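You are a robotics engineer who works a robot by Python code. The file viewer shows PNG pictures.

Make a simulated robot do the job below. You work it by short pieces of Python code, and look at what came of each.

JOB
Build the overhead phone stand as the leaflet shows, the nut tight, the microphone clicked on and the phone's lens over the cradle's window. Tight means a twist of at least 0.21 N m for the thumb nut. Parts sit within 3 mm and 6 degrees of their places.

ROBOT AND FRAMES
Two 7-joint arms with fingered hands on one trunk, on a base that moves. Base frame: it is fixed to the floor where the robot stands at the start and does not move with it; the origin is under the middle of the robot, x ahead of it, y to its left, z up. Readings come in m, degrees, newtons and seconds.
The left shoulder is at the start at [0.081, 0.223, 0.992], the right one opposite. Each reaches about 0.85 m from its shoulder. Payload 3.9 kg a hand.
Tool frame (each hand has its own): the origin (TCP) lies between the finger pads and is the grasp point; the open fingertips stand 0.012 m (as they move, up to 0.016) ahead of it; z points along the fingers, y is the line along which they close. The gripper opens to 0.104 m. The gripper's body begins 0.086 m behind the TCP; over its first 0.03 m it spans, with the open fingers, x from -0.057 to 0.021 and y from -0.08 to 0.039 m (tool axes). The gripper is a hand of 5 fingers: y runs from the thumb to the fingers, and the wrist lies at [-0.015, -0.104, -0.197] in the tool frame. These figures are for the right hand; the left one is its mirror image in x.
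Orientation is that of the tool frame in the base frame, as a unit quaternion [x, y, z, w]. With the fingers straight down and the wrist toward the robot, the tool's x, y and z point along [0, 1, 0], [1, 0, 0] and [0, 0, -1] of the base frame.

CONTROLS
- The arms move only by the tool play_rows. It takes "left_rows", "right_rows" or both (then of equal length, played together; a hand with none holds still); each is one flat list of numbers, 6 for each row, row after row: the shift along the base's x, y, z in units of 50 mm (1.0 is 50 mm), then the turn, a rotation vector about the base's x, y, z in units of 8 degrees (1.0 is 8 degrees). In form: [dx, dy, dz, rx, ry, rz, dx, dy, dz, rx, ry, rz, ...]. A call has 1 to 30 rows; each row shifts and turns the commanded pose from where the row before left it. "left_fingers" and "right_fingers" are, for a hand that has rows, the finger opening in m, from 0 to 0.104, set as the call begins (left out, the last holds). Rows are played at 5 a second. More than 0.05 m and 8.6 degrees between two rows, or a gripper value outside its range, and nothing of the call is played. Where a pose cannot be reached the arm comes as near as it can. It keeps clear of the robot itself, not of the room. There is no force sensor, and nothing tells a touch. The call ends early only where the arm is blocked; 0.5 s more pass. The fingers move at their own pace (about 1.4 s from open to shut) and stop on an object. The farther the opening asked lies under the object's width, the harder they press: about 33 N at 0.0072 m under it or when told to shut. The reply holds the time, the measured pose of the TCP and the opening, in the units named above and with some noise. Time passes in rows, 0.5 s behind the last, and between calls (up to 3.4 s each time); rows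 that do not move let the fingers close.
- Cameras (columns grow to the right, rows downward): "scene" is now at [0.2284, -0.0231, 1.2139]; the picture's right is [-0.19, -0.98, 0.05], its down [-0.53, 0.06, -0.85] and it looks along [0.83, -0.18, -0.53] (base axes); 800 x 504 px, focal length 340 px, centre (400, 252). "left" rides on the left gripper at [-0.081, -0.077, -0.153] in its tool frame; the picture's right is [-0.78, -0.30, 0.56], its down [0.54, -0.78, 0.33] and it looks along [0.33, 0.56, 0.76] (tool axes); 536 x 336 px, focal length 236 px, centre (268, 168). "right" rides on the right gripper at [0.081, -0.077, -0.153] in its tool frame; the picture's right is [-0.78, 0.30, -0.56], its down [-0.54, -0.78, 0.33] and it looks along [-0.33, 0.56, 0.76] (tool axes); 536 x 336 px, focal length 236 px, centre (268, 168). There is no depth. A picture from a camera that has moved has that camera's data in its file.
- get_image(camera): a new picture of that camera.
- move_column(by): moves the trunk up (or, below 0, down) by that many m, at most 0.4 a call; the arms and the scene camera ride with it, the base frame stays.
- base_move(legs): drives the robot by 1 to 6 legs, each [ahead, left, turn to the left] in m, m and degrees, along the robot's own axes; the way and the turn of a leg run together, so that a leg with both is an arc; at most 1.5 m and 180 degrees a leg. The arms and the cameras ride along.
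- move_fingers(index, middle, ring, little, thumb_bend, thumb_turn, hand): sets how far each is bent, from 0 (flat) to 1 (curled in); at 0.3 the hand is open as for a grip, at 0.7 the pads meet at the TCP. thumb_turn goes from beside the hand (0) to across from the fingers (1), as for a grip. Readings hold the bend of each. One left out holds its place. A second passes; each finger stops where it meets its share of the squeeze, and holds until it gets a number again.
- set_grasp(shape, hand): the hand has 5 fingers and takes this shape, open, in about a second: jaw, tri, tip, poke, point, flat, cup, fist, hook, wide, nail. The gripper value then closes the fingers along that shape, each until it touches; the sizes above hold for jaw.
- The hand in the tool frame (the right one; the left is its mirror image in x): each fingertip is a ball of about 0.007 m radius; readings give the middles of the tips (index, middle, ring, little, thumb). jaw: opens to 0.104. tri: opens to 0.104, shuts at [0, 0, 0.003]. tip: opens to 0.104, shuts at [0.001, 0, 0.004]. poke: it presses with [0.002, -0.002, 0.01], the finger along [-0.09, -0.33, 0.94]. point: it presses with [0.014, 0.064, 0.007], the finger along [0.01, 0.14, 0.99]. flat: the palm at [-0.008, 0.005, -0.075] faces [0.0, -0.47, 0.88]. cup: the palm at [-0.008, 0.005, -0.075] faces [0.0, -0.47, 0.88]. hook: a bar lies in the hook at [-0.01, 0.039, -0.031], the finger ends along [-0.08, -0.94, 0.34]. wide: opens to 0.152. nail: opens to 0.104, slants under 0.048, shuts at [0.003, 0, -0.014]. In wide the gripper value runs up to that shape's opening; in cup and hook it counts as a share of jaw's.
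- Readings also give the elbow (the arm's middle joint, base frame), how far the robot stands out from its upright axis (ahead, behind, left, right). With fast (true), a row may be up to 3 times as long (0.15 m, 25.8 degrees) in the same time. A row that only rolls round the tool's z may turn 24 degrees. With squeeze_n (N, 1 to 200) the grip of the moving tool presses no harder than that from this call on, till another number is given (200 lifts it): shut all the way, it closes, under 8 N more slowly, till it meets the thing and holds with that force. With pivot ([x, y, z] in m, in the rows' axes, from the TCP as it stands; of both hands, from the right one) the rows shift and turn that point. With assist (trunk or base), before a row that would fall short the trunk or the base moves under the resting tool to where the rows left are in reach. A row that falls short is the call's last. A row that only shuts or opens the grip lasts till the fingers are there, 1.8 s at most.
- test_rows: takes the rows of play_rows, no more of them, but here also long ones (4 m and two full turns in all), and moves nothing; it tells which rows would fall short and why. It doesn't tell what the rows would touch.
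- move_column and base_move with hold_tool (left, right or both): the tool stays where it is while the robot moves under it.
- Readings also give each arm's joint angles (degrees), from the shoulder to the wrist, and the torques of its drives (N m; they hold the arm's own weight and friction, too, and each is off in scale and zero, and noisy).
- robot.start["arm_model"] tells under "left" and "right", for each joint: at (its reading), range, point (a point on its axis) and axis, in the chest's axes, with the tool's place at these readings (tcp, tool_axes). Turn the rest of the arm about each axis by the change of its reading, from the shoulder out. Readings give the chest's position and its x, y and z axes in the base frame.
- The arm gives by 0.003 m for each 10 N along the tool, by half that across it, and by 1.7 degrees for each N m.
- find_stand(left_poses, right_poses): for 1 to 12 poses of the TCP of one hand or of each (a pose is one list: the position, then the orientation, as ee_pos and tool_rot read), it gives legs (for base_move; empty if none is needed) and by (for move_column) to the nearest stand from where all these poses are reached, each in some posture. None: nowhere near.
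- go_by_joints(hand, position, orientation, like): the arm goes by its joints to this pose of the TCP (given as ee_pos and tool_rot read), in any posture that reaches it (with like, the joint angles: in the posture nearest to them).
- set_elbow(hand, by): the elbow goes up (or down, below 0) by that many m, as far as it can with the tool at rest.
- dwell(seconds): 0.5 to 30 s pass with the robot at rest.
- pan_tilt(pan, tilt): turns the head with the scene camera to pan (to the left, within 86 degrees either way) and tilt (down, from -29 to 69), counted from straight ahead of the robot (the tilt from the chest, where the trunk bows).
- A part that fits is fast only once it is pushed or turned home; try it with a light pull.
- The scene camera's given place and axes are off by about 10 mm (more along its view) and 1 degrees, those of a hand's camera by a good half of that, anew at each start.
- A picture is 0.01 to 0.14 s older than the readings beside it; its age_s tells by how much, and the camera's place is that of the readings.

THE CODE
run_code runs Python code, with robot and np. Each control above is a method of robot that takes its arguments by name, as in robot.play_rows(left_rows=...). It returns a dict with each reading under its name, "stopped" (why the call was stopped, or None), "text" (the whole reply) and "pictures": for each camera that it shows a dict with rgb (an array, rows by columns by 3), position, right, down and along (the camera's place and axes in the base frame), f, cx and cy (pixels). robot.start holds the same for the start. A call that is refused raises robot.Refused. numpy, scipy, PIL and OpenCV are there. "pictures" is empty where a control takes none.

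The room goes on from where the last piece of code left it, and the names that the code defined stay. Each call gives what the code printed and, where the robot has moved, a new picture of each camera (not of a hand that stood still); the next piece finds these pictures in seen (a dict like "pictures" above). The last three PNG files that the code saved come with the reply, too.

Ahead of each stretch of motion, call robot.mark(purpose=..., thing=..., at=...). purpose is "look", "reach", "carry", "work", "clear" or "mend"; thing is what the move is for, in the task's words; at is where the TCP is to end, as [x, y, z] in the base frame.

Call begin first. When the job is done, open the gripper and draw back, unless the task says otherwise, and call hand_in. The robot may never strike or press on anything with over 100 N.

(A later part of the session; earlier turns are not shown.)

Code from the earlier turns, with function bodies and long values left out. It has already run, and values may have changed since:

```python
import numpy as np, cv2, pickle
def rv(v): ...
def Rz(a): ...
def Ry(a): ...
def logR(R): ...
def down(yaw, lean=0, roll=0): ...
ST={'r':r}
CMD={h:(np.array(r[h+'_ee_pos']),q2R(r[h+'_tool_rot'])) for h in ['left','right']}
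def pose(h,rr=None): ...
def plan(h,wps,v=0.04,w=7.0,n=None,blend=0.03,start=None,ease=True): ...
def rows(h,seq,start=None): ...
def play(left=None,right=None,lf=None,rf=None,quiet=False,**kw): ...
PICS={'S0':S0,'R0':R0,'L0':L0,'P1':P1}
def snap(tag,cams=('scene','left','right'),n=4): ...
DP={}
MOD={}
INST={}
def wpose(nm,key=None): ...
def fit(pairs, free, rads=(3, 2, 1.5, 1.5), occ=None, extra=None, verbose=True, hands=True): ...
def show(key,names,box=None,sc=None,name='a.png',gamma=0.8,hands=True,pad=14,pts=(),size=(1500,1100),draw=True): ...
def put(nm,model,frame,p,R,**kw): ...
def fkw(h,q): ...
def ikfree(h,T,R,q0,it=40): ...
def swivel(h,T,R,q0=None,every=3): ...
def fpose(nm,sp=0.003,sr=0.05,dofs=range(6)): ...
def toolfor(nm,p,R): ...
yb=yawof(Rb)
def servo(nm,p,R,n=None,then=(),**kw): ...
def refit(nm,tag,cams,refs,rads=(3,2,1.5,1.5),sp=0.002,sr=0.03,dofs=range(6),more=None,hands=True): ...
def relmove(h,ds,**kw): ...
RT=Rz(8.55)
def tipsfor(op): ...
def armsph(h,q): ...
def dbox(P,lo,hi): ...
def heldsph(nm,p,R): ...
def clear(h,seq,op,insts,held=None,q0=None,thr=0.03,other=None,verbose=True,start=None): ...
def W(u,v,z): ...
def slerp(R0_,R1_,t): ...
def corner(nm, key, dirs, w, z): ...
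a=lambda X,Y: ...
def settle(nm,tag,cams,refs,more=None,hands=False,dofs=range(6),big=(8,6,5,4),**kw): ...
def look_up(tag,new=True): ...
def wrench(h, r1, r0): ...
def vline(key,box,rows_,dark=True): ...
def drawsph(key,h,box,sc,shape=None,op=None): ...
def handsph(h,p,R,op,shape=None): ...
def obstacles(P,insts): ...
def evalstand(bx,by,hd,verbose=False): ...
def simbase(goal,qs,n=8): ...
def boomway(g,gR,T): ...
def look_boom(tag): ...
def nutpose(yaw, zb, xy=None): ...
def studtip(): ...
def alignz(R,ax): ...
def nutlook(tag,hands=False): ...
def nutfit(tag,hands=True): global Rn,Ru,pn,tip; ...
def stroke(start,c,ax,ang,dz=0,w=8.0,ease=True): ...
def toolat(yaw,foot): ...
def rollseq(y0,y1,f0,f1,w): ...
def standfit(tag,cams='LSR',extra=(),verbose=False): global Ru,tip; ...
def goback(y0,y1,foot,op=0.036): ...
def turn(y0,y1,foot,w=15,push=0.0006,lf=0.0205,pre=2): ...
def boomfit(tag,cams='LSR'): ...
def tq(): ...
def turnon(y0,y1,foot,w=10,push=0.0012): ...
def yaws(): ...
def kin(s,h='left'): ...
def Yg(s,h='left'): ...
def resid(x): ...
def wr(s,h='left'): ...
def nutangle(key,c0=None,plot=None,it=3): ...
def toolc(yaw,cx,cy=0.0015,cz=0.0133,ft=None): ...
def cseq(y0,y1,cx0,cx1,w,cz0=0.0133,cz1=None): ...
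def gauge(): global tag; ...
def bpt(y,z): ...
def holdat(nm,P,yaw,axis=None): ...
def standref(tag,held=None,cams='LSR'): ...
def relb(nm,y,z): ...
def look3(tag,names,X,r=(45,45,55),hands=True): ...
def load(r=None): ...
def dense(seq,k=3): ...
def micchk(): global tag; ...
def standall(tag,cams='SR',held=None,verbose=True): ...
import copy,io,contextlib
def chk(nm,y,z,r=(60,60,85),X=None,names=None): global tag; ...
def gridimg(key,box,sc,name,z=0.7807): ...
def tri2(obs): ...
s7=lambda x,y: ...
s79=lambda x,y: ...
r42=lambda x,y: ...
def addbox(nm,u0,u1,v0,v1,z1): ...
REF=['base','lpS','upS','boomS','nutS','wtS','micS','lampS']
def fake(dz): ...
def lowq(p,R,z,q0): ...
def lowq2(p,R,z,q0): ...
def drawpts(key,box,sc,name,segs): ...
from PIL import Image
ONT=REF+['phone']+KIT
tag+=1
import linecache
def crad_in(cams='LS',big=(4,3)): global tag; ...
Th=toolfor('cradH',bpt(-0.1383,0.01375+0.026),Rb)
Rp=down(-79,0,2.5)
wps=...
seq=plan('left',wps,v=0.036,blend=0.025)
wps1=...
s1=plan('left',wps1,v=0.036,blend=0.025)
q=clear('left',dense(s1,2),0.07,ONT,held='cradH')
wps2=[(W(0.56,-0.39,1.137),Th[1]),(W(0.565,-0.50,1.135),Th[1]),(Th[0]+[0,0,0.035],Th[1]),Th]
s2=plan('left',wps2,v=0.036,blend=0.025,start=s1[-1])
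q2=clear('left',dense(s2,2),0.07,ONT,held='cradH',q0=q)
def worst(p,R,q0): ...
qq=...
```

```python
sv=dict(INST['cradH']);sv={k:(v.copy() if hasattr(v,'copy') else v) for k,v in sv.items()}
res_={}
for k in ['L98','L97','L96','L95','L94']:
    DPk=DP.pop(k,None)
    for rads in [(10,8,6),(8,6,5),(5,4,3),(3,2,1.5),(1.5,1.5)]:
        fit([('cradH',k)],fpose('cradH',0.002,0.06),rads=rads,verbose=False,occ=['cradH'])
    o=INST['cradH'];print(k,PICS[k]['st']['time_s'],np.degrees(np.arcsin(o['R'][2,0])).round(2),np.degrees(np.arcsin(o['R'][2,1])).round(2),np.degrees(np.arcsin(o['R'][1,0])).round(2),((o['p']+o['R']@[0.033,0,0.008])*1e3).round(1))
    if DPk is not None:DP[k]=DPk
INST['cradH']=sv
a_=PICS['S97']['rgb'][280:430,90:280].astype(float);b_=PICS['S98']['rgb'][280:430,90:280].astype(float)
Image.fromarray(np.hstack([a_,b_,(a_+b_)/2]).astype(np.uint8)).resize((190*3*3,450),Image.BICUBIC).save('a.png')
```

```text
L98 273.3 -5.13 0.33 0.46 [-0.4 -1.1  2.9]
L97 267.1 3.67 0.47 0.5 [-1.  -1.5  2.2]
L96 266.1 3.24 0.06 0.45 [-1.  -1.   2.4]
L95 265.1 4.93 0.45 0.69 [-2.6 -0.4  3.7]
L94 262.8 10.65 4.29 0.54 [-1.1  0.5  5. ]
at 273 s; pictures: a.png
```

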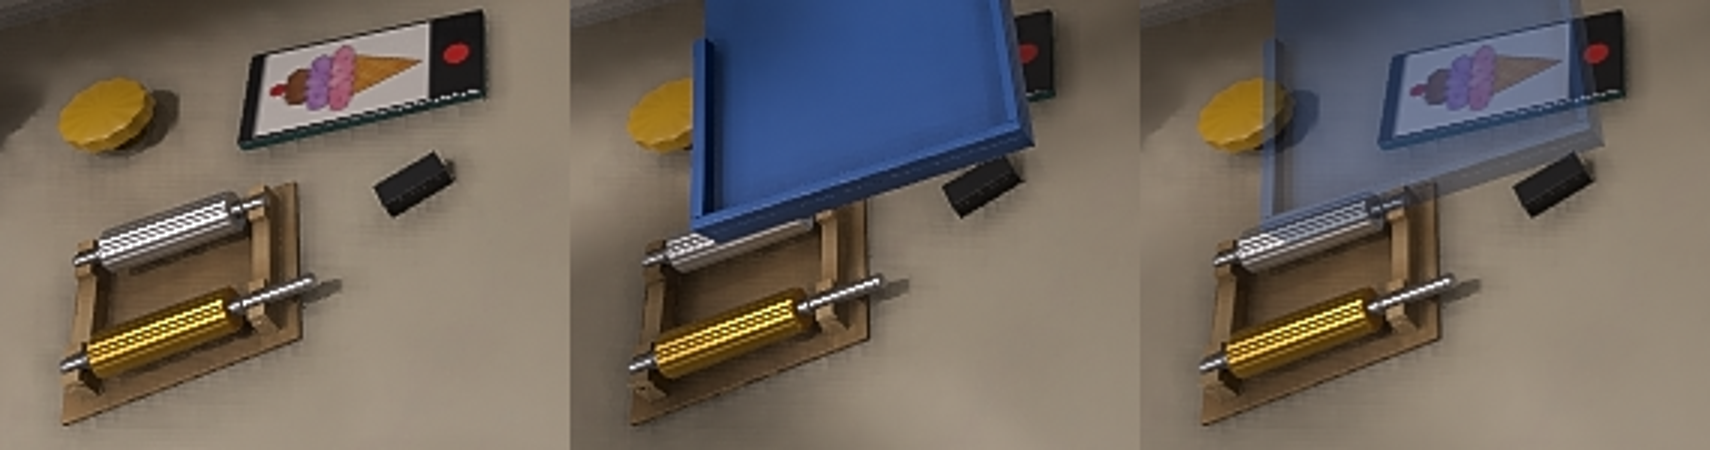

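```python
import re
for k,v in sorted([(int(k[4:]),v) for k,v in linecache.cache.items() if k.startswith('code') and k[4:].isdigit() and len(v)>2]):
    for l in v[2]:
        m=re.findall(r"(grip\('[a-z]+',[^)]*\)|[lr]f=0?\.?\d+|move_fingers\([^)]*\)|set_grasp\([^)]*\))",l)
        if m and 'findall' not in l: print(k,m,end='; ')
print()
for k in PICS:
    if k[0]=='L':
        s=PICS[k]['st'];print(k,s.get('time_s'),s.get('left_opening'),end=' | ')
```

```text
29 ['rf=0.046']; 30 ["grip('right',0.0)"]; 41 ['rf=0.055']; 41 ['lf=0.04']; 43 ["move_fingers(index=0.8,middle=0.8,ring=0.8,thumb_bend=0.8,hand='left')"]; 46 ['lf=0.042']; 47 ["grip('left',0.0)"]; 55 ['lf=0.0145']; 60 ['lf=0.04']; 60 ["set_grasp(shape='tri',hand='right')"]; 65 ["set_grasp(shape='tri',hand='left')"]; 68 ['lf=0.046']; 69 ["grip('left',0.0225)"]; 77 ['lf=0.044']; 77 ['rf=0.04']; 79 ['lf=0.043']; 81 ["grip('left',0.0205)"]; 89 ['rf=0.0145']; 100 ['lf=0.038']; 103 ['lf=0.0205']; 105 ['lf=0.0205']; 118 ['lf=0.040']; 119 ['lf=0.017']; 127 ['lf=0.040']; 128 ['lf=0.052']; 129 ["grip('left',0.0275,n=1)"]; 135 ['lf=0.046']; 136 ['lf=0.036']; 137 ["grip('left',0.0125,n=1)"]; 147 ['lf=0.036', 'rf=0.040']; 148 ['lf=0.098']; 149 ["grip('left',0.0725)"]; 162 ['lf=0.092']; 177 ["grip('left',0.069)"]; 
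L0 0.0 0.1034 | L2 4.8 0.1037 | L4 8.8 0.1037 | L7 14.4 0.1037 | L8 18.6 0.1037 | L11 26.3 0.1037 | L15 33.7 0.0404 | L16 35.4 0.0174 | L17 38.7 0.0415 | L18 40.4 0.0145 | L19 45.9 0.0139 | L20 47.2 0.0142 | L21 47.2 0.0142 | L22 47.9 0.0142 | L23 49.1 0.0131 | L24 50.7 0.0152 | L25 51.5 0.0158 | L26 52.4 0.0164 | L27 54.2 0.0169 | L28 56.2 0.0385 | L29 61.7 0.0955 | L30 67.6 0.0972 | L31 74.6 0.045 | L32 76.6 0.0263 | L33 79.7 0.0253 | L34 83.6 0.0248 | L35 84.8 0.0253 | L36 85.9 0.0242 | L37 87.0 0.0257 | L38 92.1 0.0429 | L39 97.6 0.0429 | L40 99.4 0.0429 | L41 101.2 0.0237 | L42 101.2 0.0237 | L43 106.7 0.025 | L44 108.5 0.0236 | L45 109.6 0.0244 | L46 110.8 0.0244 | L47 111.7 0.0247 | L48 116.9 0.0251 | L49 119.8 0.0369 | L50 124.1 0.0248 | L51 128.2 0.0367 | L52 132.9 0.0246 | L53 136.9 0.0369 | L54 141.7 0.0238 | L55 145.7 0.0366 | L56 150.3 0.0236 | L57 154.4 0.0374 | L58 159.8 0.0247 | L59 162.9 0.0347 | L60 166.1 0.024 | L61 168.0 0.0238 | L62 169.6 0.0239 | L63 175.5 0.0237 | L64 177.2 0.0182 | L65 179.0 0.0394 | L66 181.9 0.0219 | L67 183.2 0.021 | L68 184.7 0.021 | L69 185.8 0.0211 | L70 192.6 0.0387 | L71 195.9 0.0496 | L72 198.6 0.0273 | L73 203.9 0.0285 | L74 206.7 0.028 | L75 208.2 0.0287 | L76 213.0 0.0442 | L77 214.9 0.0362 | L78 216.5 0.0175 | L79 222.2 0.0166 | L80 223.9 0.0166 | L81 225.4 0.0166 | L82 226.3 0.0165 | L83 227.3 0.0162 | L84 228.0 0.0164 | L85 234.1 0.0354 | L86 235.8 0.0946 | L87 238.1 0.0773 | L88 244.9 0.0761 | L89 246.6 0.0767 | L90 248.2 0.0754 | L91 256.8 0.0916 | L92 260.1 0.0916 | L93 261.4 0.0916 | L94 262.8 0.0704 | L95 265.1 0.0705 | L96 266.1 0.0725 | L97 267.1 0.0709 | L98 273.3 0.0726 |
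at 273 s; pictures: none, as the robot has not moved
```

```python
snap(tag)
standall(tag,'LSR','cradH',verbose=False)
with contextlib.redirect_stdout(io.StringIO()): settle('cradH',tag,'LSR',REF,hands=True,big=(4,3))
relb('lampS',-0.0548,0.01375)
show('L%d'%tag,REF,box=(225,40,335,150),name='a.png',size=(900,900))
show('R%d'%tag,REF,name='b.png')
tag+=1
pb,Rb=wpose('boomS')
for extra_ in [0,3,8,14]:
    Rt=Rb@Ry(extra_) if False else Rb@rv(np.radians([0,extra_,0]))
    Th=toolfor('cradH',bpt(-0.1383,0.01375+0.020),Rt)
    print(extra_,(Th[0]@RT).round(3),np.degrees(Th[1][2,0]).round(1),worst(*Th,q2)[0]);swivel('left',*Th,q0=q2,every=6)
```

```text
boom [ 0.6268 -0.4297  1.0239] [-1.29 -0.95 -2.02]
{'base': -0.1, 'lpS': -0.44, 'upS': -0.59, 'boomS': -2.02}
lampS offset in boom axes [-0.01  0.73  1.44] tilt [-1.35 -2.52] yaw 0.43 in tool [-0.     -0.0541  0.0152]
0 [ 0.584 -0.656  1.073] -4.3 (np.float64(0.027105724875696124), array([ 0.64 , -0.185,  1.128]))
   [  75.   -6.  -28.   82.   56. -106.   -6.] m 9.0 j 6 elb [ 0.6  -0.28  1.03]
   [ 85.   7. -48.  82.  76. -90.   1.] m 25.0 j 6 elb [ 0.63 -0.22  1.08]
   [ 98.  15. -69.  82.  93. -74.   2.] m 38.0 j 2 elb [ 0.64 -0.17  1.15]
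   [113.  17. -91.  82. 112. -59.  -1.] m 40.0 j 2 elb [ 0.63 -0.16  1.22]
   [ 126.   15. -111.   82.  133.  -46.  -11.] m 31.0 j 5 elb [ 0.6  -0.16  1.29]
   [ 137.    9. -128.   82.  158.  -39.  -26.] m 6.0 j 5 elb [ 0.56 -0.18  1.33]
3 [ 0.584 -0.656  1.071] -7.3 (np.float64(0.026726395519833787), array([ 0.64 , -0.181,  1.136]))
   [  75.   -6.  -27.   80.   58. -106.   -6.] m 9.0 j 6 elb [ 0.6  -0.28  1.03]
   [ 84.   6. -47.  80.  77. -90.   0.] m 25.0 j 6 elb [ 0.63 -0.22  1.08]
   [ 97.  14. -68.  80.  96. -74.   1.] m 37.0 j 2 elb [ 0.64 -0.18  1.15]
   [112.  17. -90.  80. 115. -59.  -3.] m 40.0 j 2 elb [ 0.63 -0.16  1.22]
   [ 125.   15. -111.   80.  136.  -48.  -13.] m 28.0 j 5 elb [ 0.6  -0.16  1.28]
   [ 135.    9. -127.   80.  161.  -42.  -28.] m 3.0 j 5 elb [ 0.57 -0.18  1.33]
8 [ 0.585 -0.656  1.068] -12.2 (np.float64(0.02665956368477357), array([ 0.64 , -0.183,  1.129]))
   [  74.   -8.  -22.   77.   57. -108.   -7.] m 7.0 j 6 elb [ 0.6  -0.29  1.03]
   [ 82.   4. -42.  77.  77. -93.  -1.] m 22.0 j 6 elb [ 0.63 -0.23  1.07]
   [ 94.  13. -64.  77.  96. -77.   0.] m 36.0 j 2 elb [ 0.64 -0.18  1.13]
   [107.  17. -86.  77. 115. -63.  -4.] m 40.0 j 2 elb [ 0.63 -0.16  1.2 ]
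   [ 121.   15. -107.   77.  137.  -52.  -14.] m 27.0 j 5 elb [ 0.61 -0.16  1.26]
   [ 131.   10. -125.   77.  161.  -46.  -28.] m 3.0 j 5 elb [ 0.58 -0.18  1.31]
14 [ 0.586 -0.656  1.065] -18.0 (np.float64(0.024950203028050913), array([ 0.632, -0.213,  1.081]))
   [  74.   -9.  -20.   73.   60. -108.   -6.] m 7.0 j 6 elb [ 0.6  -0.29  1.03]
   [ 81.   4. -41.  73.  81. -94.  -1.] m 21.0 j 6 elb [ 0.63 -0.23  1.06]
   [ 92.  12. -63.  73. 100. -78.  -1.] m 35.0 j 2 elb [ 0.64 -0.19  1.12]
   [105.  16. -85.  73. 120. -65.  -6.] m 39.0 j 2 elb [ 0.64 -0.17  1.19]
   [ 118.   15. -106.   73.  142.  -55.  -16.] m 22.0 j 5 elb [ 0.62 -0.17  1.25]
at 273 s; pictures: a.png, b.png
```

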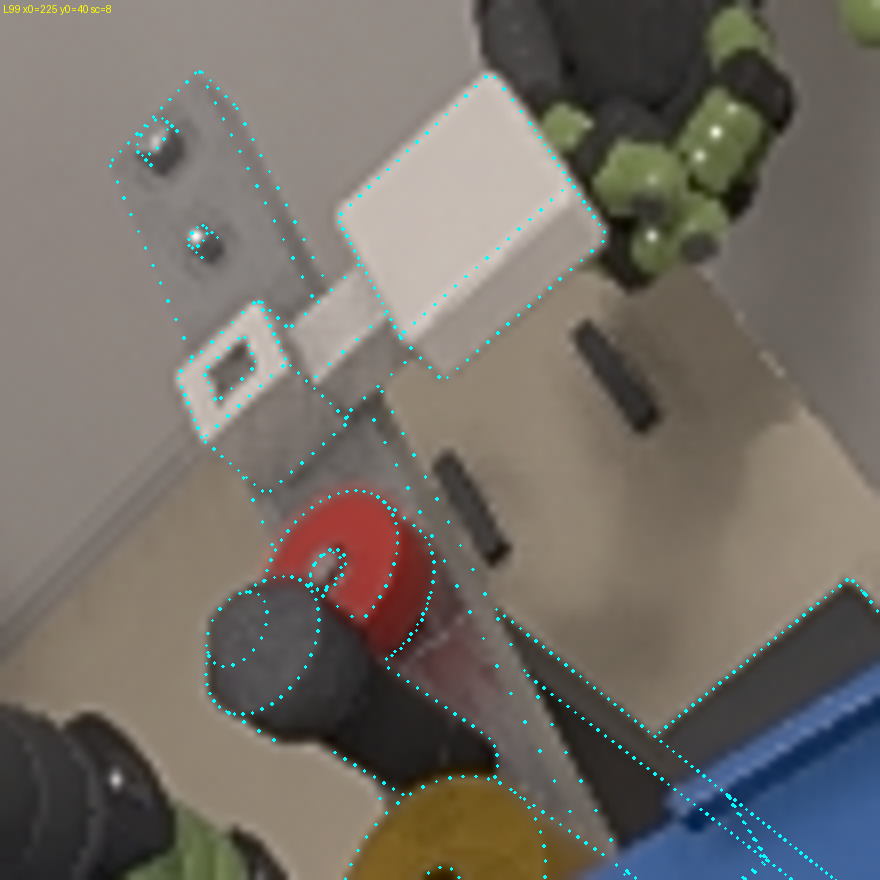

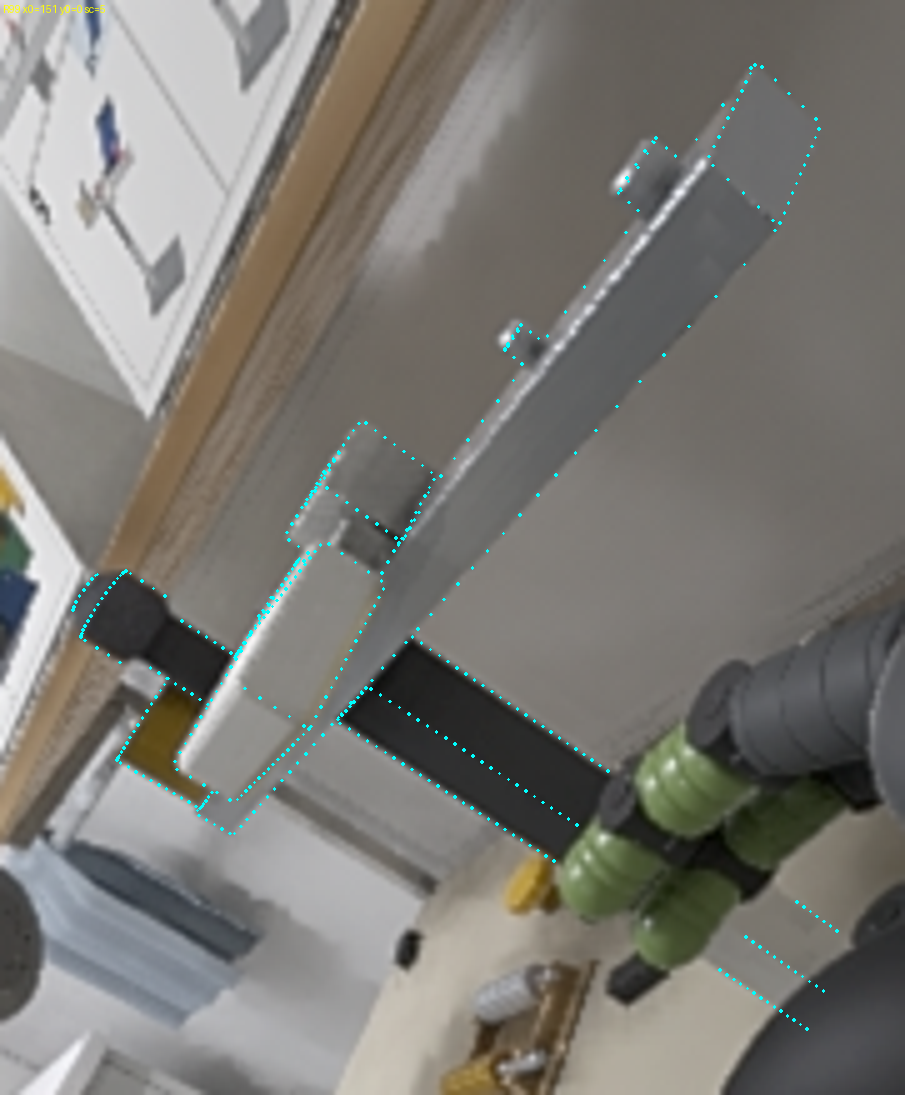

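```python
yc=-0.1378
Th=toolfor('cradH',bpt(yc,0.01375+0.016),Rb@rv(np.radians([0,3,0])))
wps2=[(W(0.56,-0.385,1.137),slerp(CMD['left'][1],Th[1],0.8)),(W(0.565,-0.50,1.135),Th[1]),(Th[0]+W(-0.003,0.012,0.04),Th[1]),Th]
s2=plan('left',wps2,v=0.038,blend=0.025)
q2=clear('left',dense(s2,2),0.07,ONT,held='cradH');print(len(s2))
t_=robot.test_rows(left_rows=rows('left',s2))['text'];print(t_)
```

```text
left 20 rows; joint margin (np.float64(15.0), np.int64(6), 0) end q [ 88.  10. -54.  80.  84. -84.   1.] elb [ 0.64 -0.2   1.1 ] 
   {'boomS/held': '10@19', 'shelf/upper': '17@8', 'boomS/tip': '18@19', 'boomS/ttip': '20@19', 'leaf/upper': '21@9', 'lampS/held': '23@19', 'micS/ttip': '24@8', 'micS/held': '24@8', 'lampS/ttip': '27@18', 'shelf/fore': '29@8'}
11
every row is in reach
left fingertips at the last pose, as now bent (base frame): [[0.673, -0.607, 1.064], [0.689, -0.606, 1.062], [0.708, -0.553, 1.128], [0.72, -0.549, 1.131], [0.67, -0.52, 1.062]]
at 273 s; pictures: scene
```

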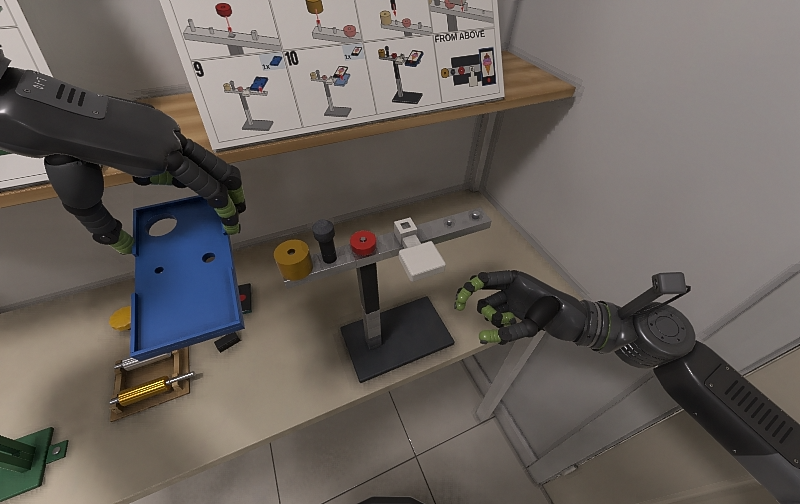

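```python
r=play(left=s2)
def cchk(big=(8,6,4),rr=(75,70,110)):
    global tag
    load();snap(tag)
    with contextlib.redirect_stdout(io.StringIO()):
        settle('cradH',tag,'L',[],big=big,hands=True)
        standall(tag,'LSR','cradH');settle('cradH',tag,'LSR',REF,big=(4,3),hands=True)
    relb('cradH',yc,0.01375);pb,Rb=wpose('boomS');print('boom',pb,np.degrees(logR(Rb@Rz(yb).T)).round(2))
    ph,Rh=pose('left');pc_,Rc_=wpose('cradH')
    print([(Rc_.T@(ph+Rh@t-pc_)*1e3).round(1).tolist() for t in np.array(ST['r']['left_fingertips'])[[0,1,4]]],'pitch in tool',np.degrees(np.arcsin(INST['cradH']['R'][2,0])).round(2))
    look3(tag,['boomS','cradH'],bpt(yc,0.02),r=rr);tag+=1
cchk()
```

```text
t 276.8 stopped None chest [0.2156, -0.3574, 1.1291]
left [ 0.6768 -0.5638  1.0642] err mm [ 1.6 -2.1 -3.2] deg [ 0.21  0.05 -0.09] open 0.0722 bend [0.41, 0.41, 1.0, 1.0, 0.44, 0.99] 
   q [87.6, 10.4, -54.1, 81.0, 83.6, -84.4, 1.3] elb [0.6375, -0.1984, 1.1002] tq [18.32, 0.3, 5.79, 2.71, 0.24, 0.87, 0.09]
F [-0.4  0.2 -0.6] M [-0.08 -0.1   0.07]
cradH offset in boom axes [ 0.75 -2.6  10.6 ] tilt [-2.24 -0.31] yaw 0.03 in tool [-0.0315  0.0003  0.0176]
boom [ 0.6268 -0.4296  1.0233] [-1.17 -0.68 -1.92]
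[[24.7, -43.5, 9.2], [41.5, -44.5, 7.0], [33.2, 42.9, 8.5]] pitch in tool -10.06
at 277 s; pictures: scene, left, a.png, b.png, c.png
```

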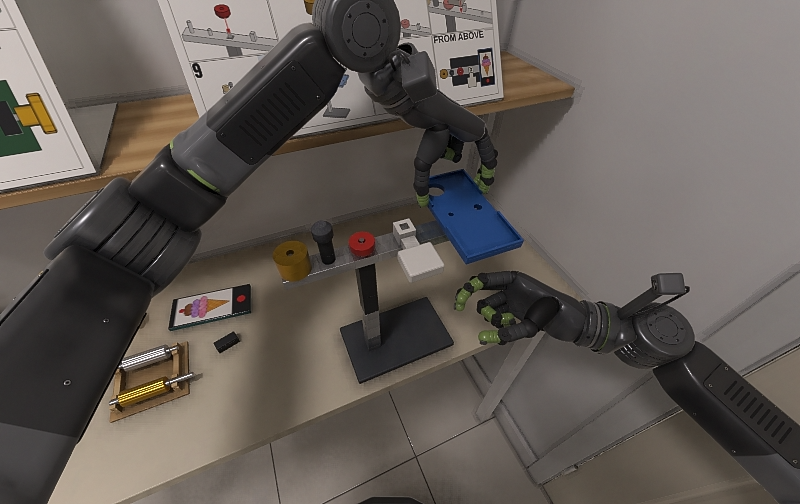

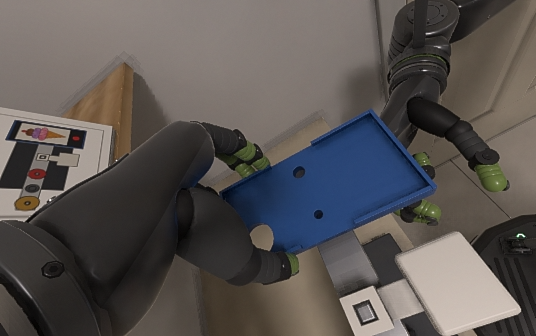

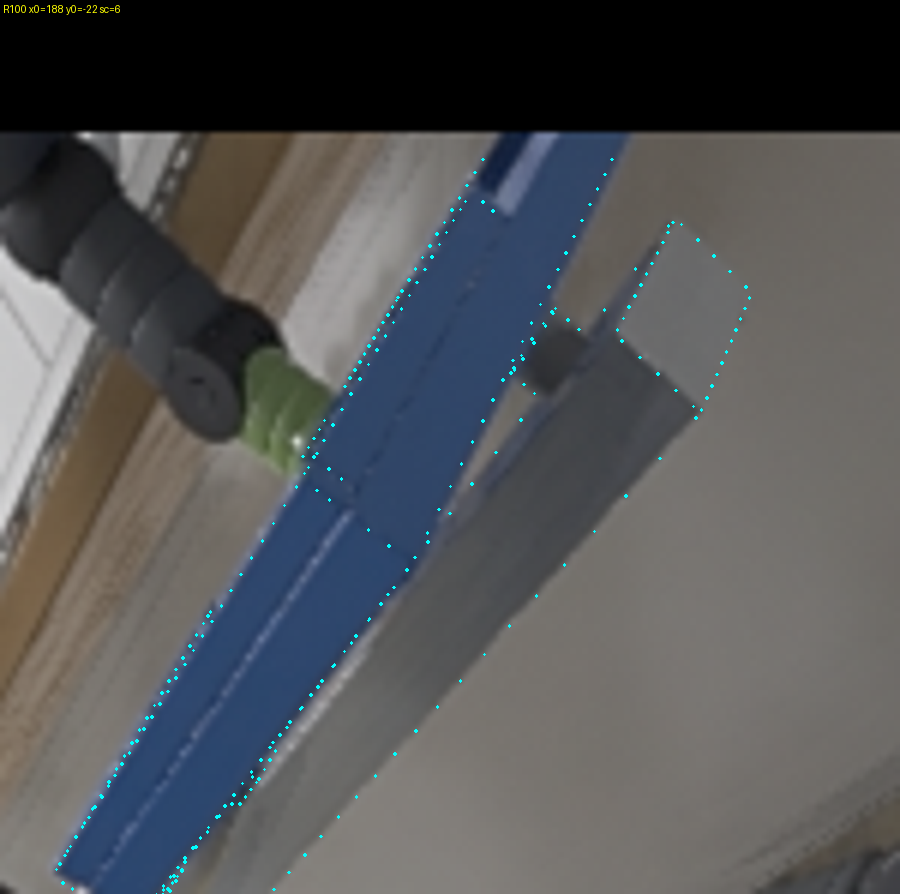

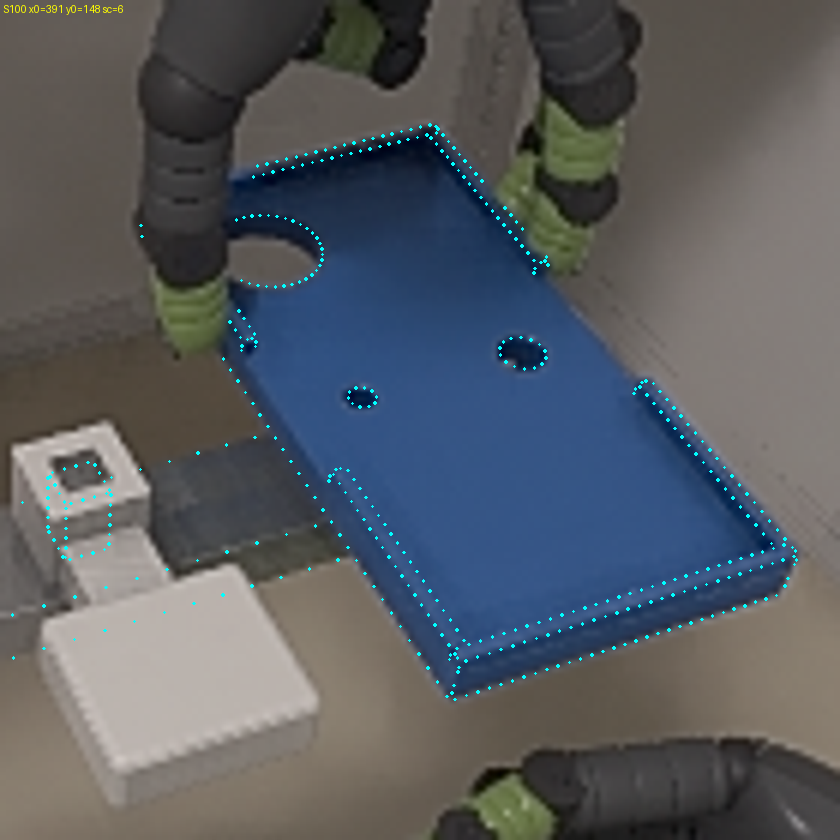

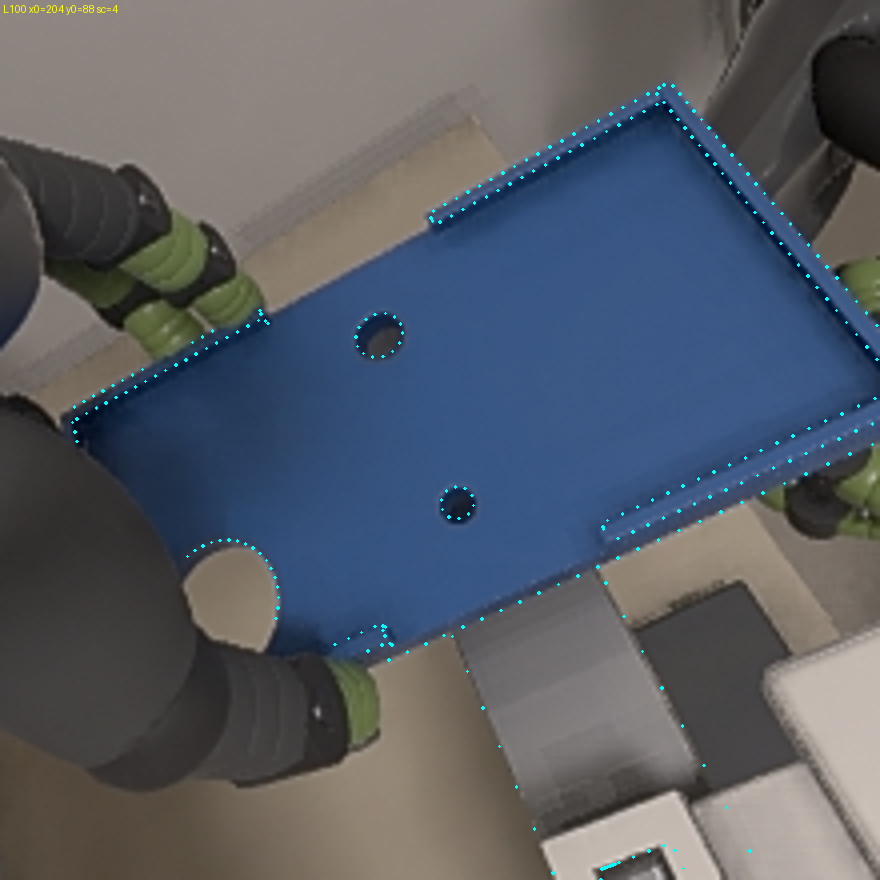

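```python
pb,Rb=wpose('boomS')
dz=-Rb[:,2]
r=servo('cradH',bpt(yc,0.01375+0.0100)-Rb[:,0]*0.0003,Rb@rv(np.radians([0,1.8,0])),n=2,then=[dz*0.002,dz*0.0025,dz*0.0015])
cchk(big=(5,4))
```

```text
t 278.4 stopped None chest [0.2156, -0.3574, 1.1291]
left [ 0.6758 -0.5609  1.0563] err mm [ 1.  -1.6 -2.1] deg [ 0.51  0.08 -0.01] open 0.0708 bend [0.41, 0.41, 1.0, 1.0, 0.45, 0.99] 
   q [85.9, 10.6, -53.1, 79.4, 85.7, -84.5, 0.7] elb [0.6379, -0.1979, 1.0903] tq [18.64, -0.19, 5.68, 3.18, 0.32, 0.85, 0.09]
F [ 0.2  0.5 -0.8] M [-0.18  0.02  0.02]
cradH offset in boom axes [-0.16 -0.35  4.1 ] tilt [ 1.55 -0.27] yaw 0.18 in tool [-0.0305  0.001   0.0183]
boom [ 0.6266 -0.4295  1.0235] [-1.15 -0.68 -1.74]
[[24.7, -42.7, 10.8], [40.4, -42.0, 6.9], [32.5, 43.5, 9.3]] pitch in tool -10.3
at 278 s; pictures: scene, left, a.png, b.png, c.png
```

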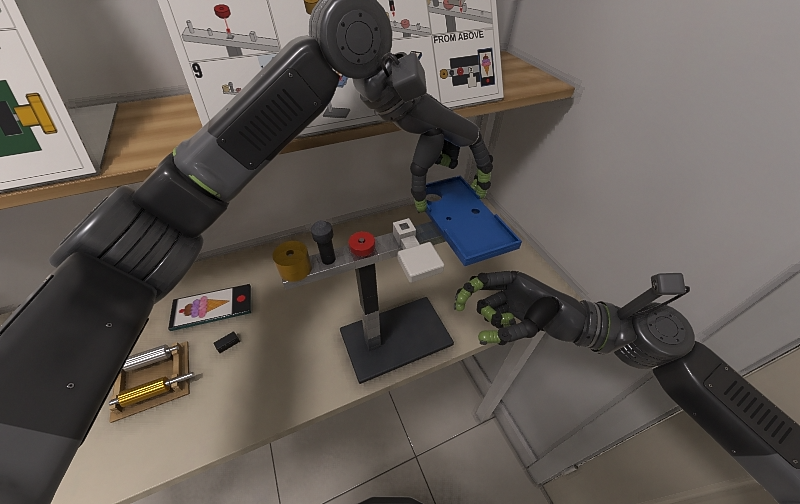

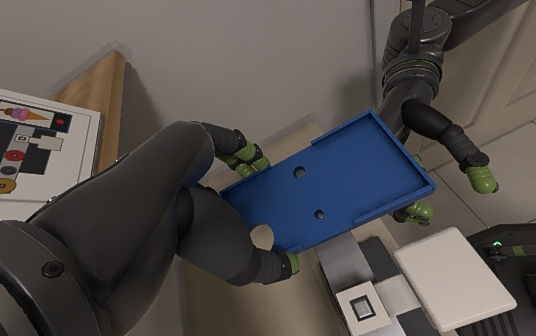

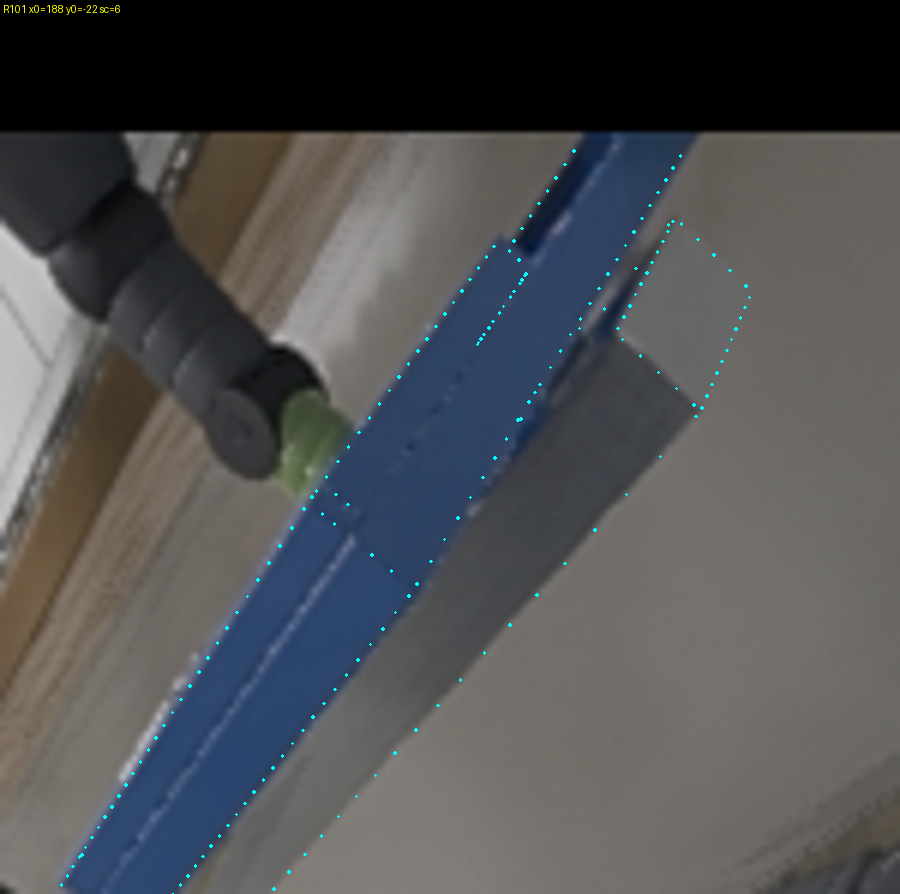

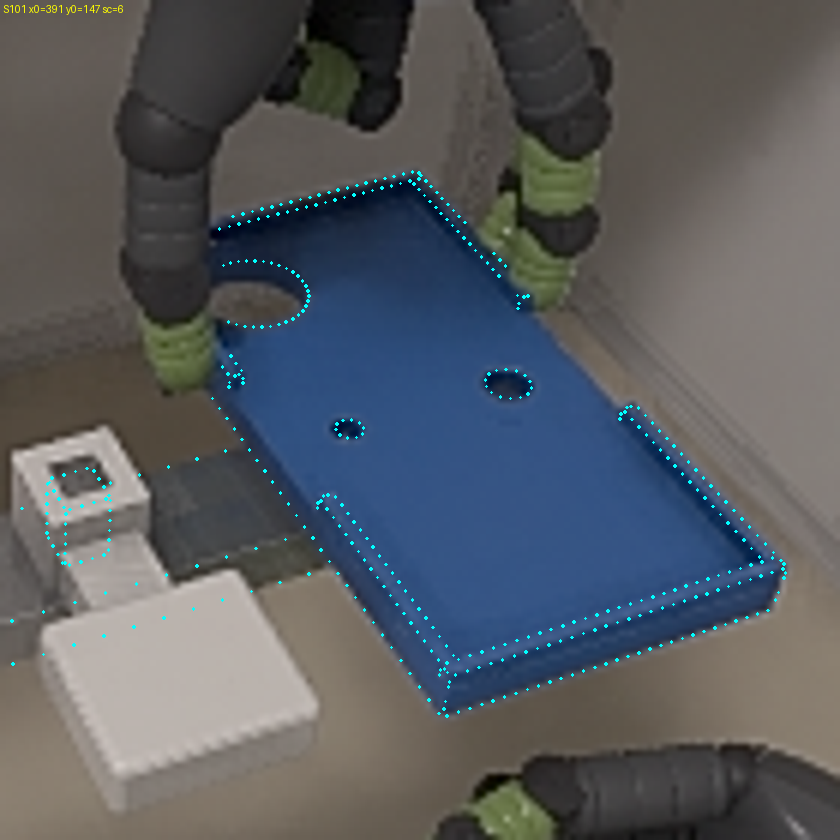

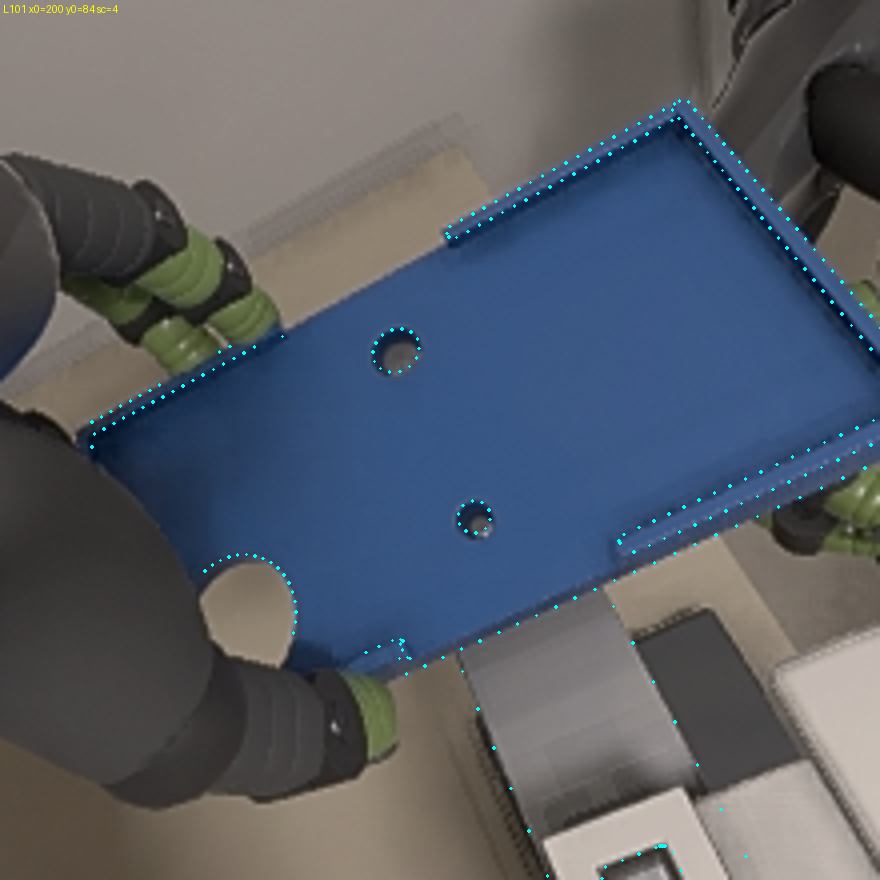

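```python
pb,Rb=wpose('boomS')
pc_,Rc_=wpose('cradH')
off=Rb.T@(pc_-bpt(yc,0.01375))
r=servo('cradH',bpt(yc+off[1]*0.5,0.01375-0.0005),Rb@rv(np.radians([0,0.3,0])),n=3)
cchk(big=(5,4))
```

```text
t 279.5 stopped None chest [0.2155, -0.3574, 1.1291]
left [ 0.6764 -0.5602  1.053 ] err mm [ 1.6 -0.9 -1.5] deg [ 0.15 -0.17  0.22] open 0.07 bend [0.41, 0.41, 1.0, 1.0, 0.45, 0.99] 
   q [85.4, 11.2, -53.4, 81.0, 84.5, -83.7, 0.7] elb [0.6341, -0.1924, 1.087] tq [18.24, -0.11, 5.37, 2.75, 0.28, 0.68, 0.05]
F [-0.6  0.5 -0. ] M [-0.27 -0.14  0.15]
cradH offset in boom axes [ 1.07 -0.25 -1.73] tilt [-1.03  0.16] yaw 0.26 in tool [-0.0294  0.0017  0.0201]
boom [ 0.6268 -0.4298  1.0235] [-1.08 -0.69 -1.63]
[[23.5, -42.6, 12.0], [39.6, -42.9, 9.1], [32.1, 42.2, 10.2]] pitch in tool -11.45
at 280 s; pictures: scene, left, a.png, b.png, c.png
```

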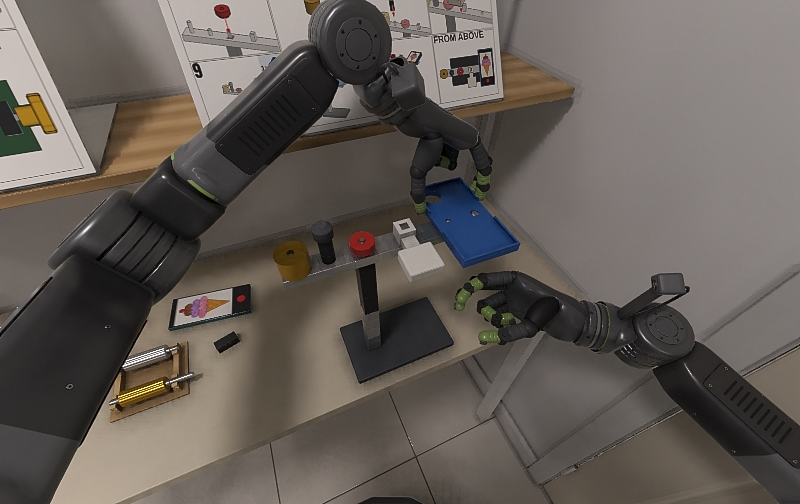

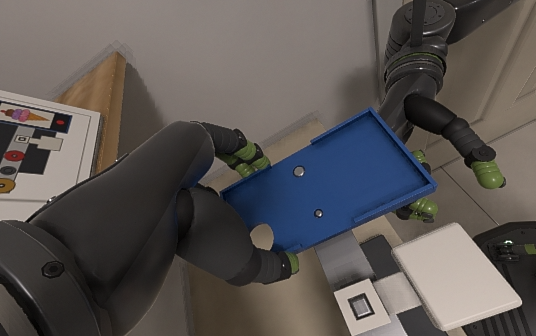

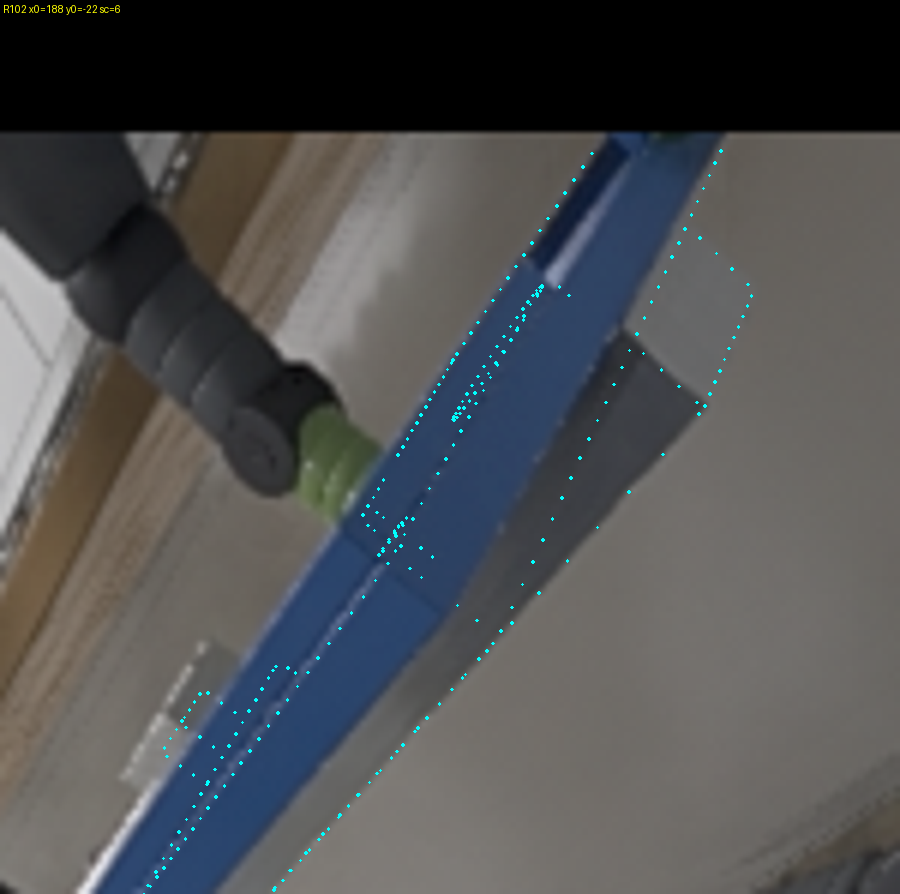

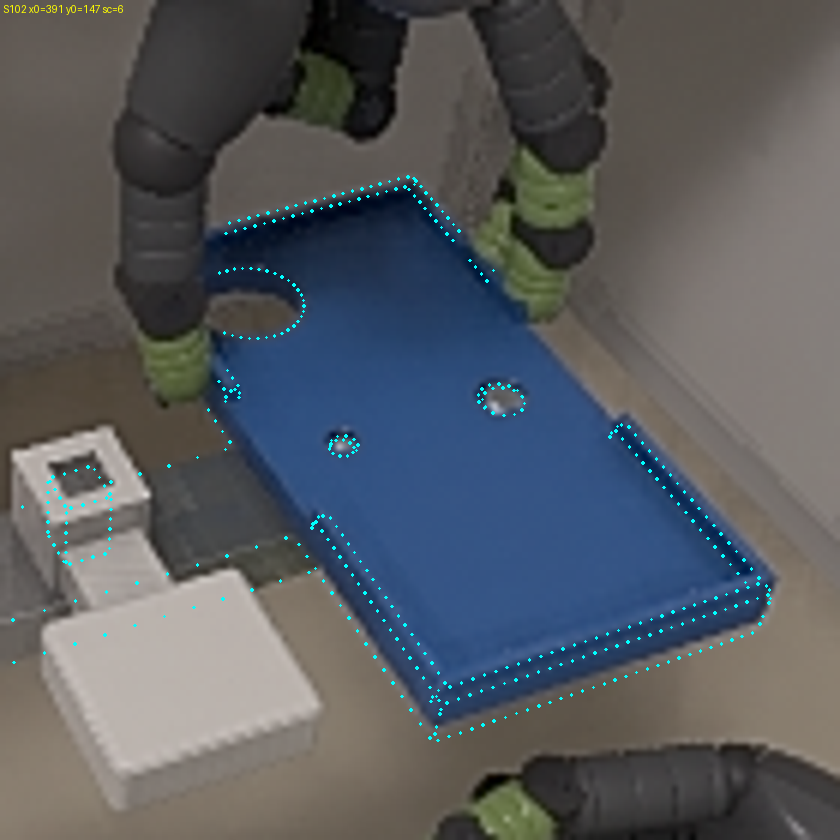

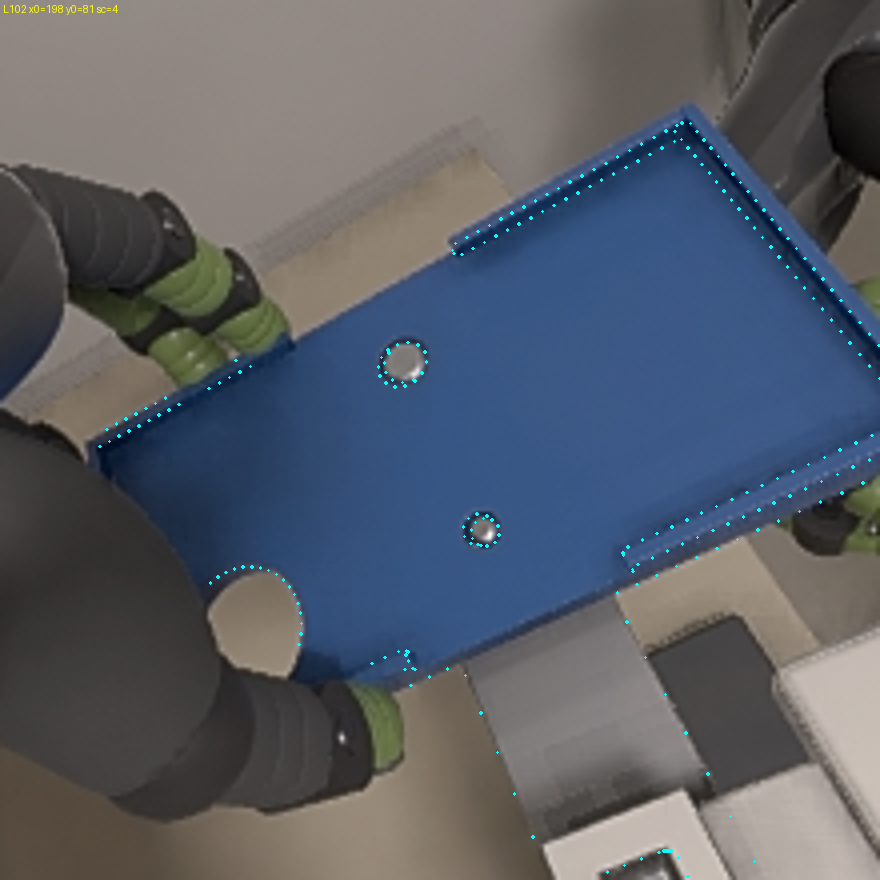

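```python
put('cradS','crad','boomS',[0,yc,0.01375],np.eye(3));INST['cradS']['pivot']=np.zeros(3)
settle('cradS',102,'LSR',REF,big=(3,),hands=True);relb('cradS',yc,0.01375)
look3(102,['boomS','cradS'],bpt(yc,0.02),r=(75,70,110))
print([(k,v['model'],v['frame']) for k,v in INST.items() if v['frame'] in('left','right')])
for m in ['wt','lamp','phone']:
    if m in MOD:print(m,{k:round(float(v),1) for k,v in MOD[m]['sp'].items()})
print(list(MOD))
```

```text
cradS@L102:188/0.24 base@L102:20/0.18 boomS@L102:12/0.26 lampS@L102:116/0.21 cradS@S102:193/0.20 base@S102:151/0.12 lpS@S102:45/0.27 upS@S102:71/0.17 boomS@S102:31/0.24 nutS@S102:61/0.20 wtS@S102:77/0.16 micS@S102:55/0.19 lampS@S102:137/0.36 cradS@R102:170/0.33 lpS@R102:9/0.05 upS@R102:55/0.19 boomS@R102:51/0.15 nutS@R102:13/0.08 wtS@R102:21/0.22 micS@R102:30/0.29 lampS@R102:82/0.45
cradS d [0.23 0.16 0.01 0.04 0.04 0.05] sd [0.11 0.11 0.11 0.1  0.08 0.1 ]
total change mm [-0.04  0.56  1.06] deg [ 0.09  1.28 -0.09]
cradS offset in boom axes [-0.04  0.56  1.06] tilt [ 1.28 -0.09] yaw -0.09 in tool [-0.     -0.1372  0.0148]
[('lpH', 'lp', 'right'), ('upH', 'up', 'left'), ('boomH', 'boom', 'left'), ('nutH', 'nut2', 'left'), ('wtH', 'wt', 'left'), ('micH', 'mic', 'left'), ('lampH', 'lamp', 'left'), ('cradH', 'crad', 'left')]
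wt {'d': 37.6, 'h': 28.4, 'dh': 8.3}
lamp {'a': 22.0, 'ah': 19.7, 's': 10.6, 'nw': 17.7, 'nh': 11.5, 'x0': 30.6, 'x1': 69.2, 'W': 42.3, 'H': 14.6}
phone {'L': 140.6, 'W': 64.4, 'H': 9.7, 'px': 11.5, 'pl': 99.3, 'pw': 61.9, 'dx': -54.5, 'dd': 15.3}
['base', 'lp', 'up', 'boom', 'nut', 'wt', 'mic', 'lamp', 'phone', 'crad', 'front', 'green', 'shelf', 'nut2', 'knob', 'tray', 'gposts', 'cap1', 'cap2']
at 280 s; pictures: a.png, b.png, c.png
```

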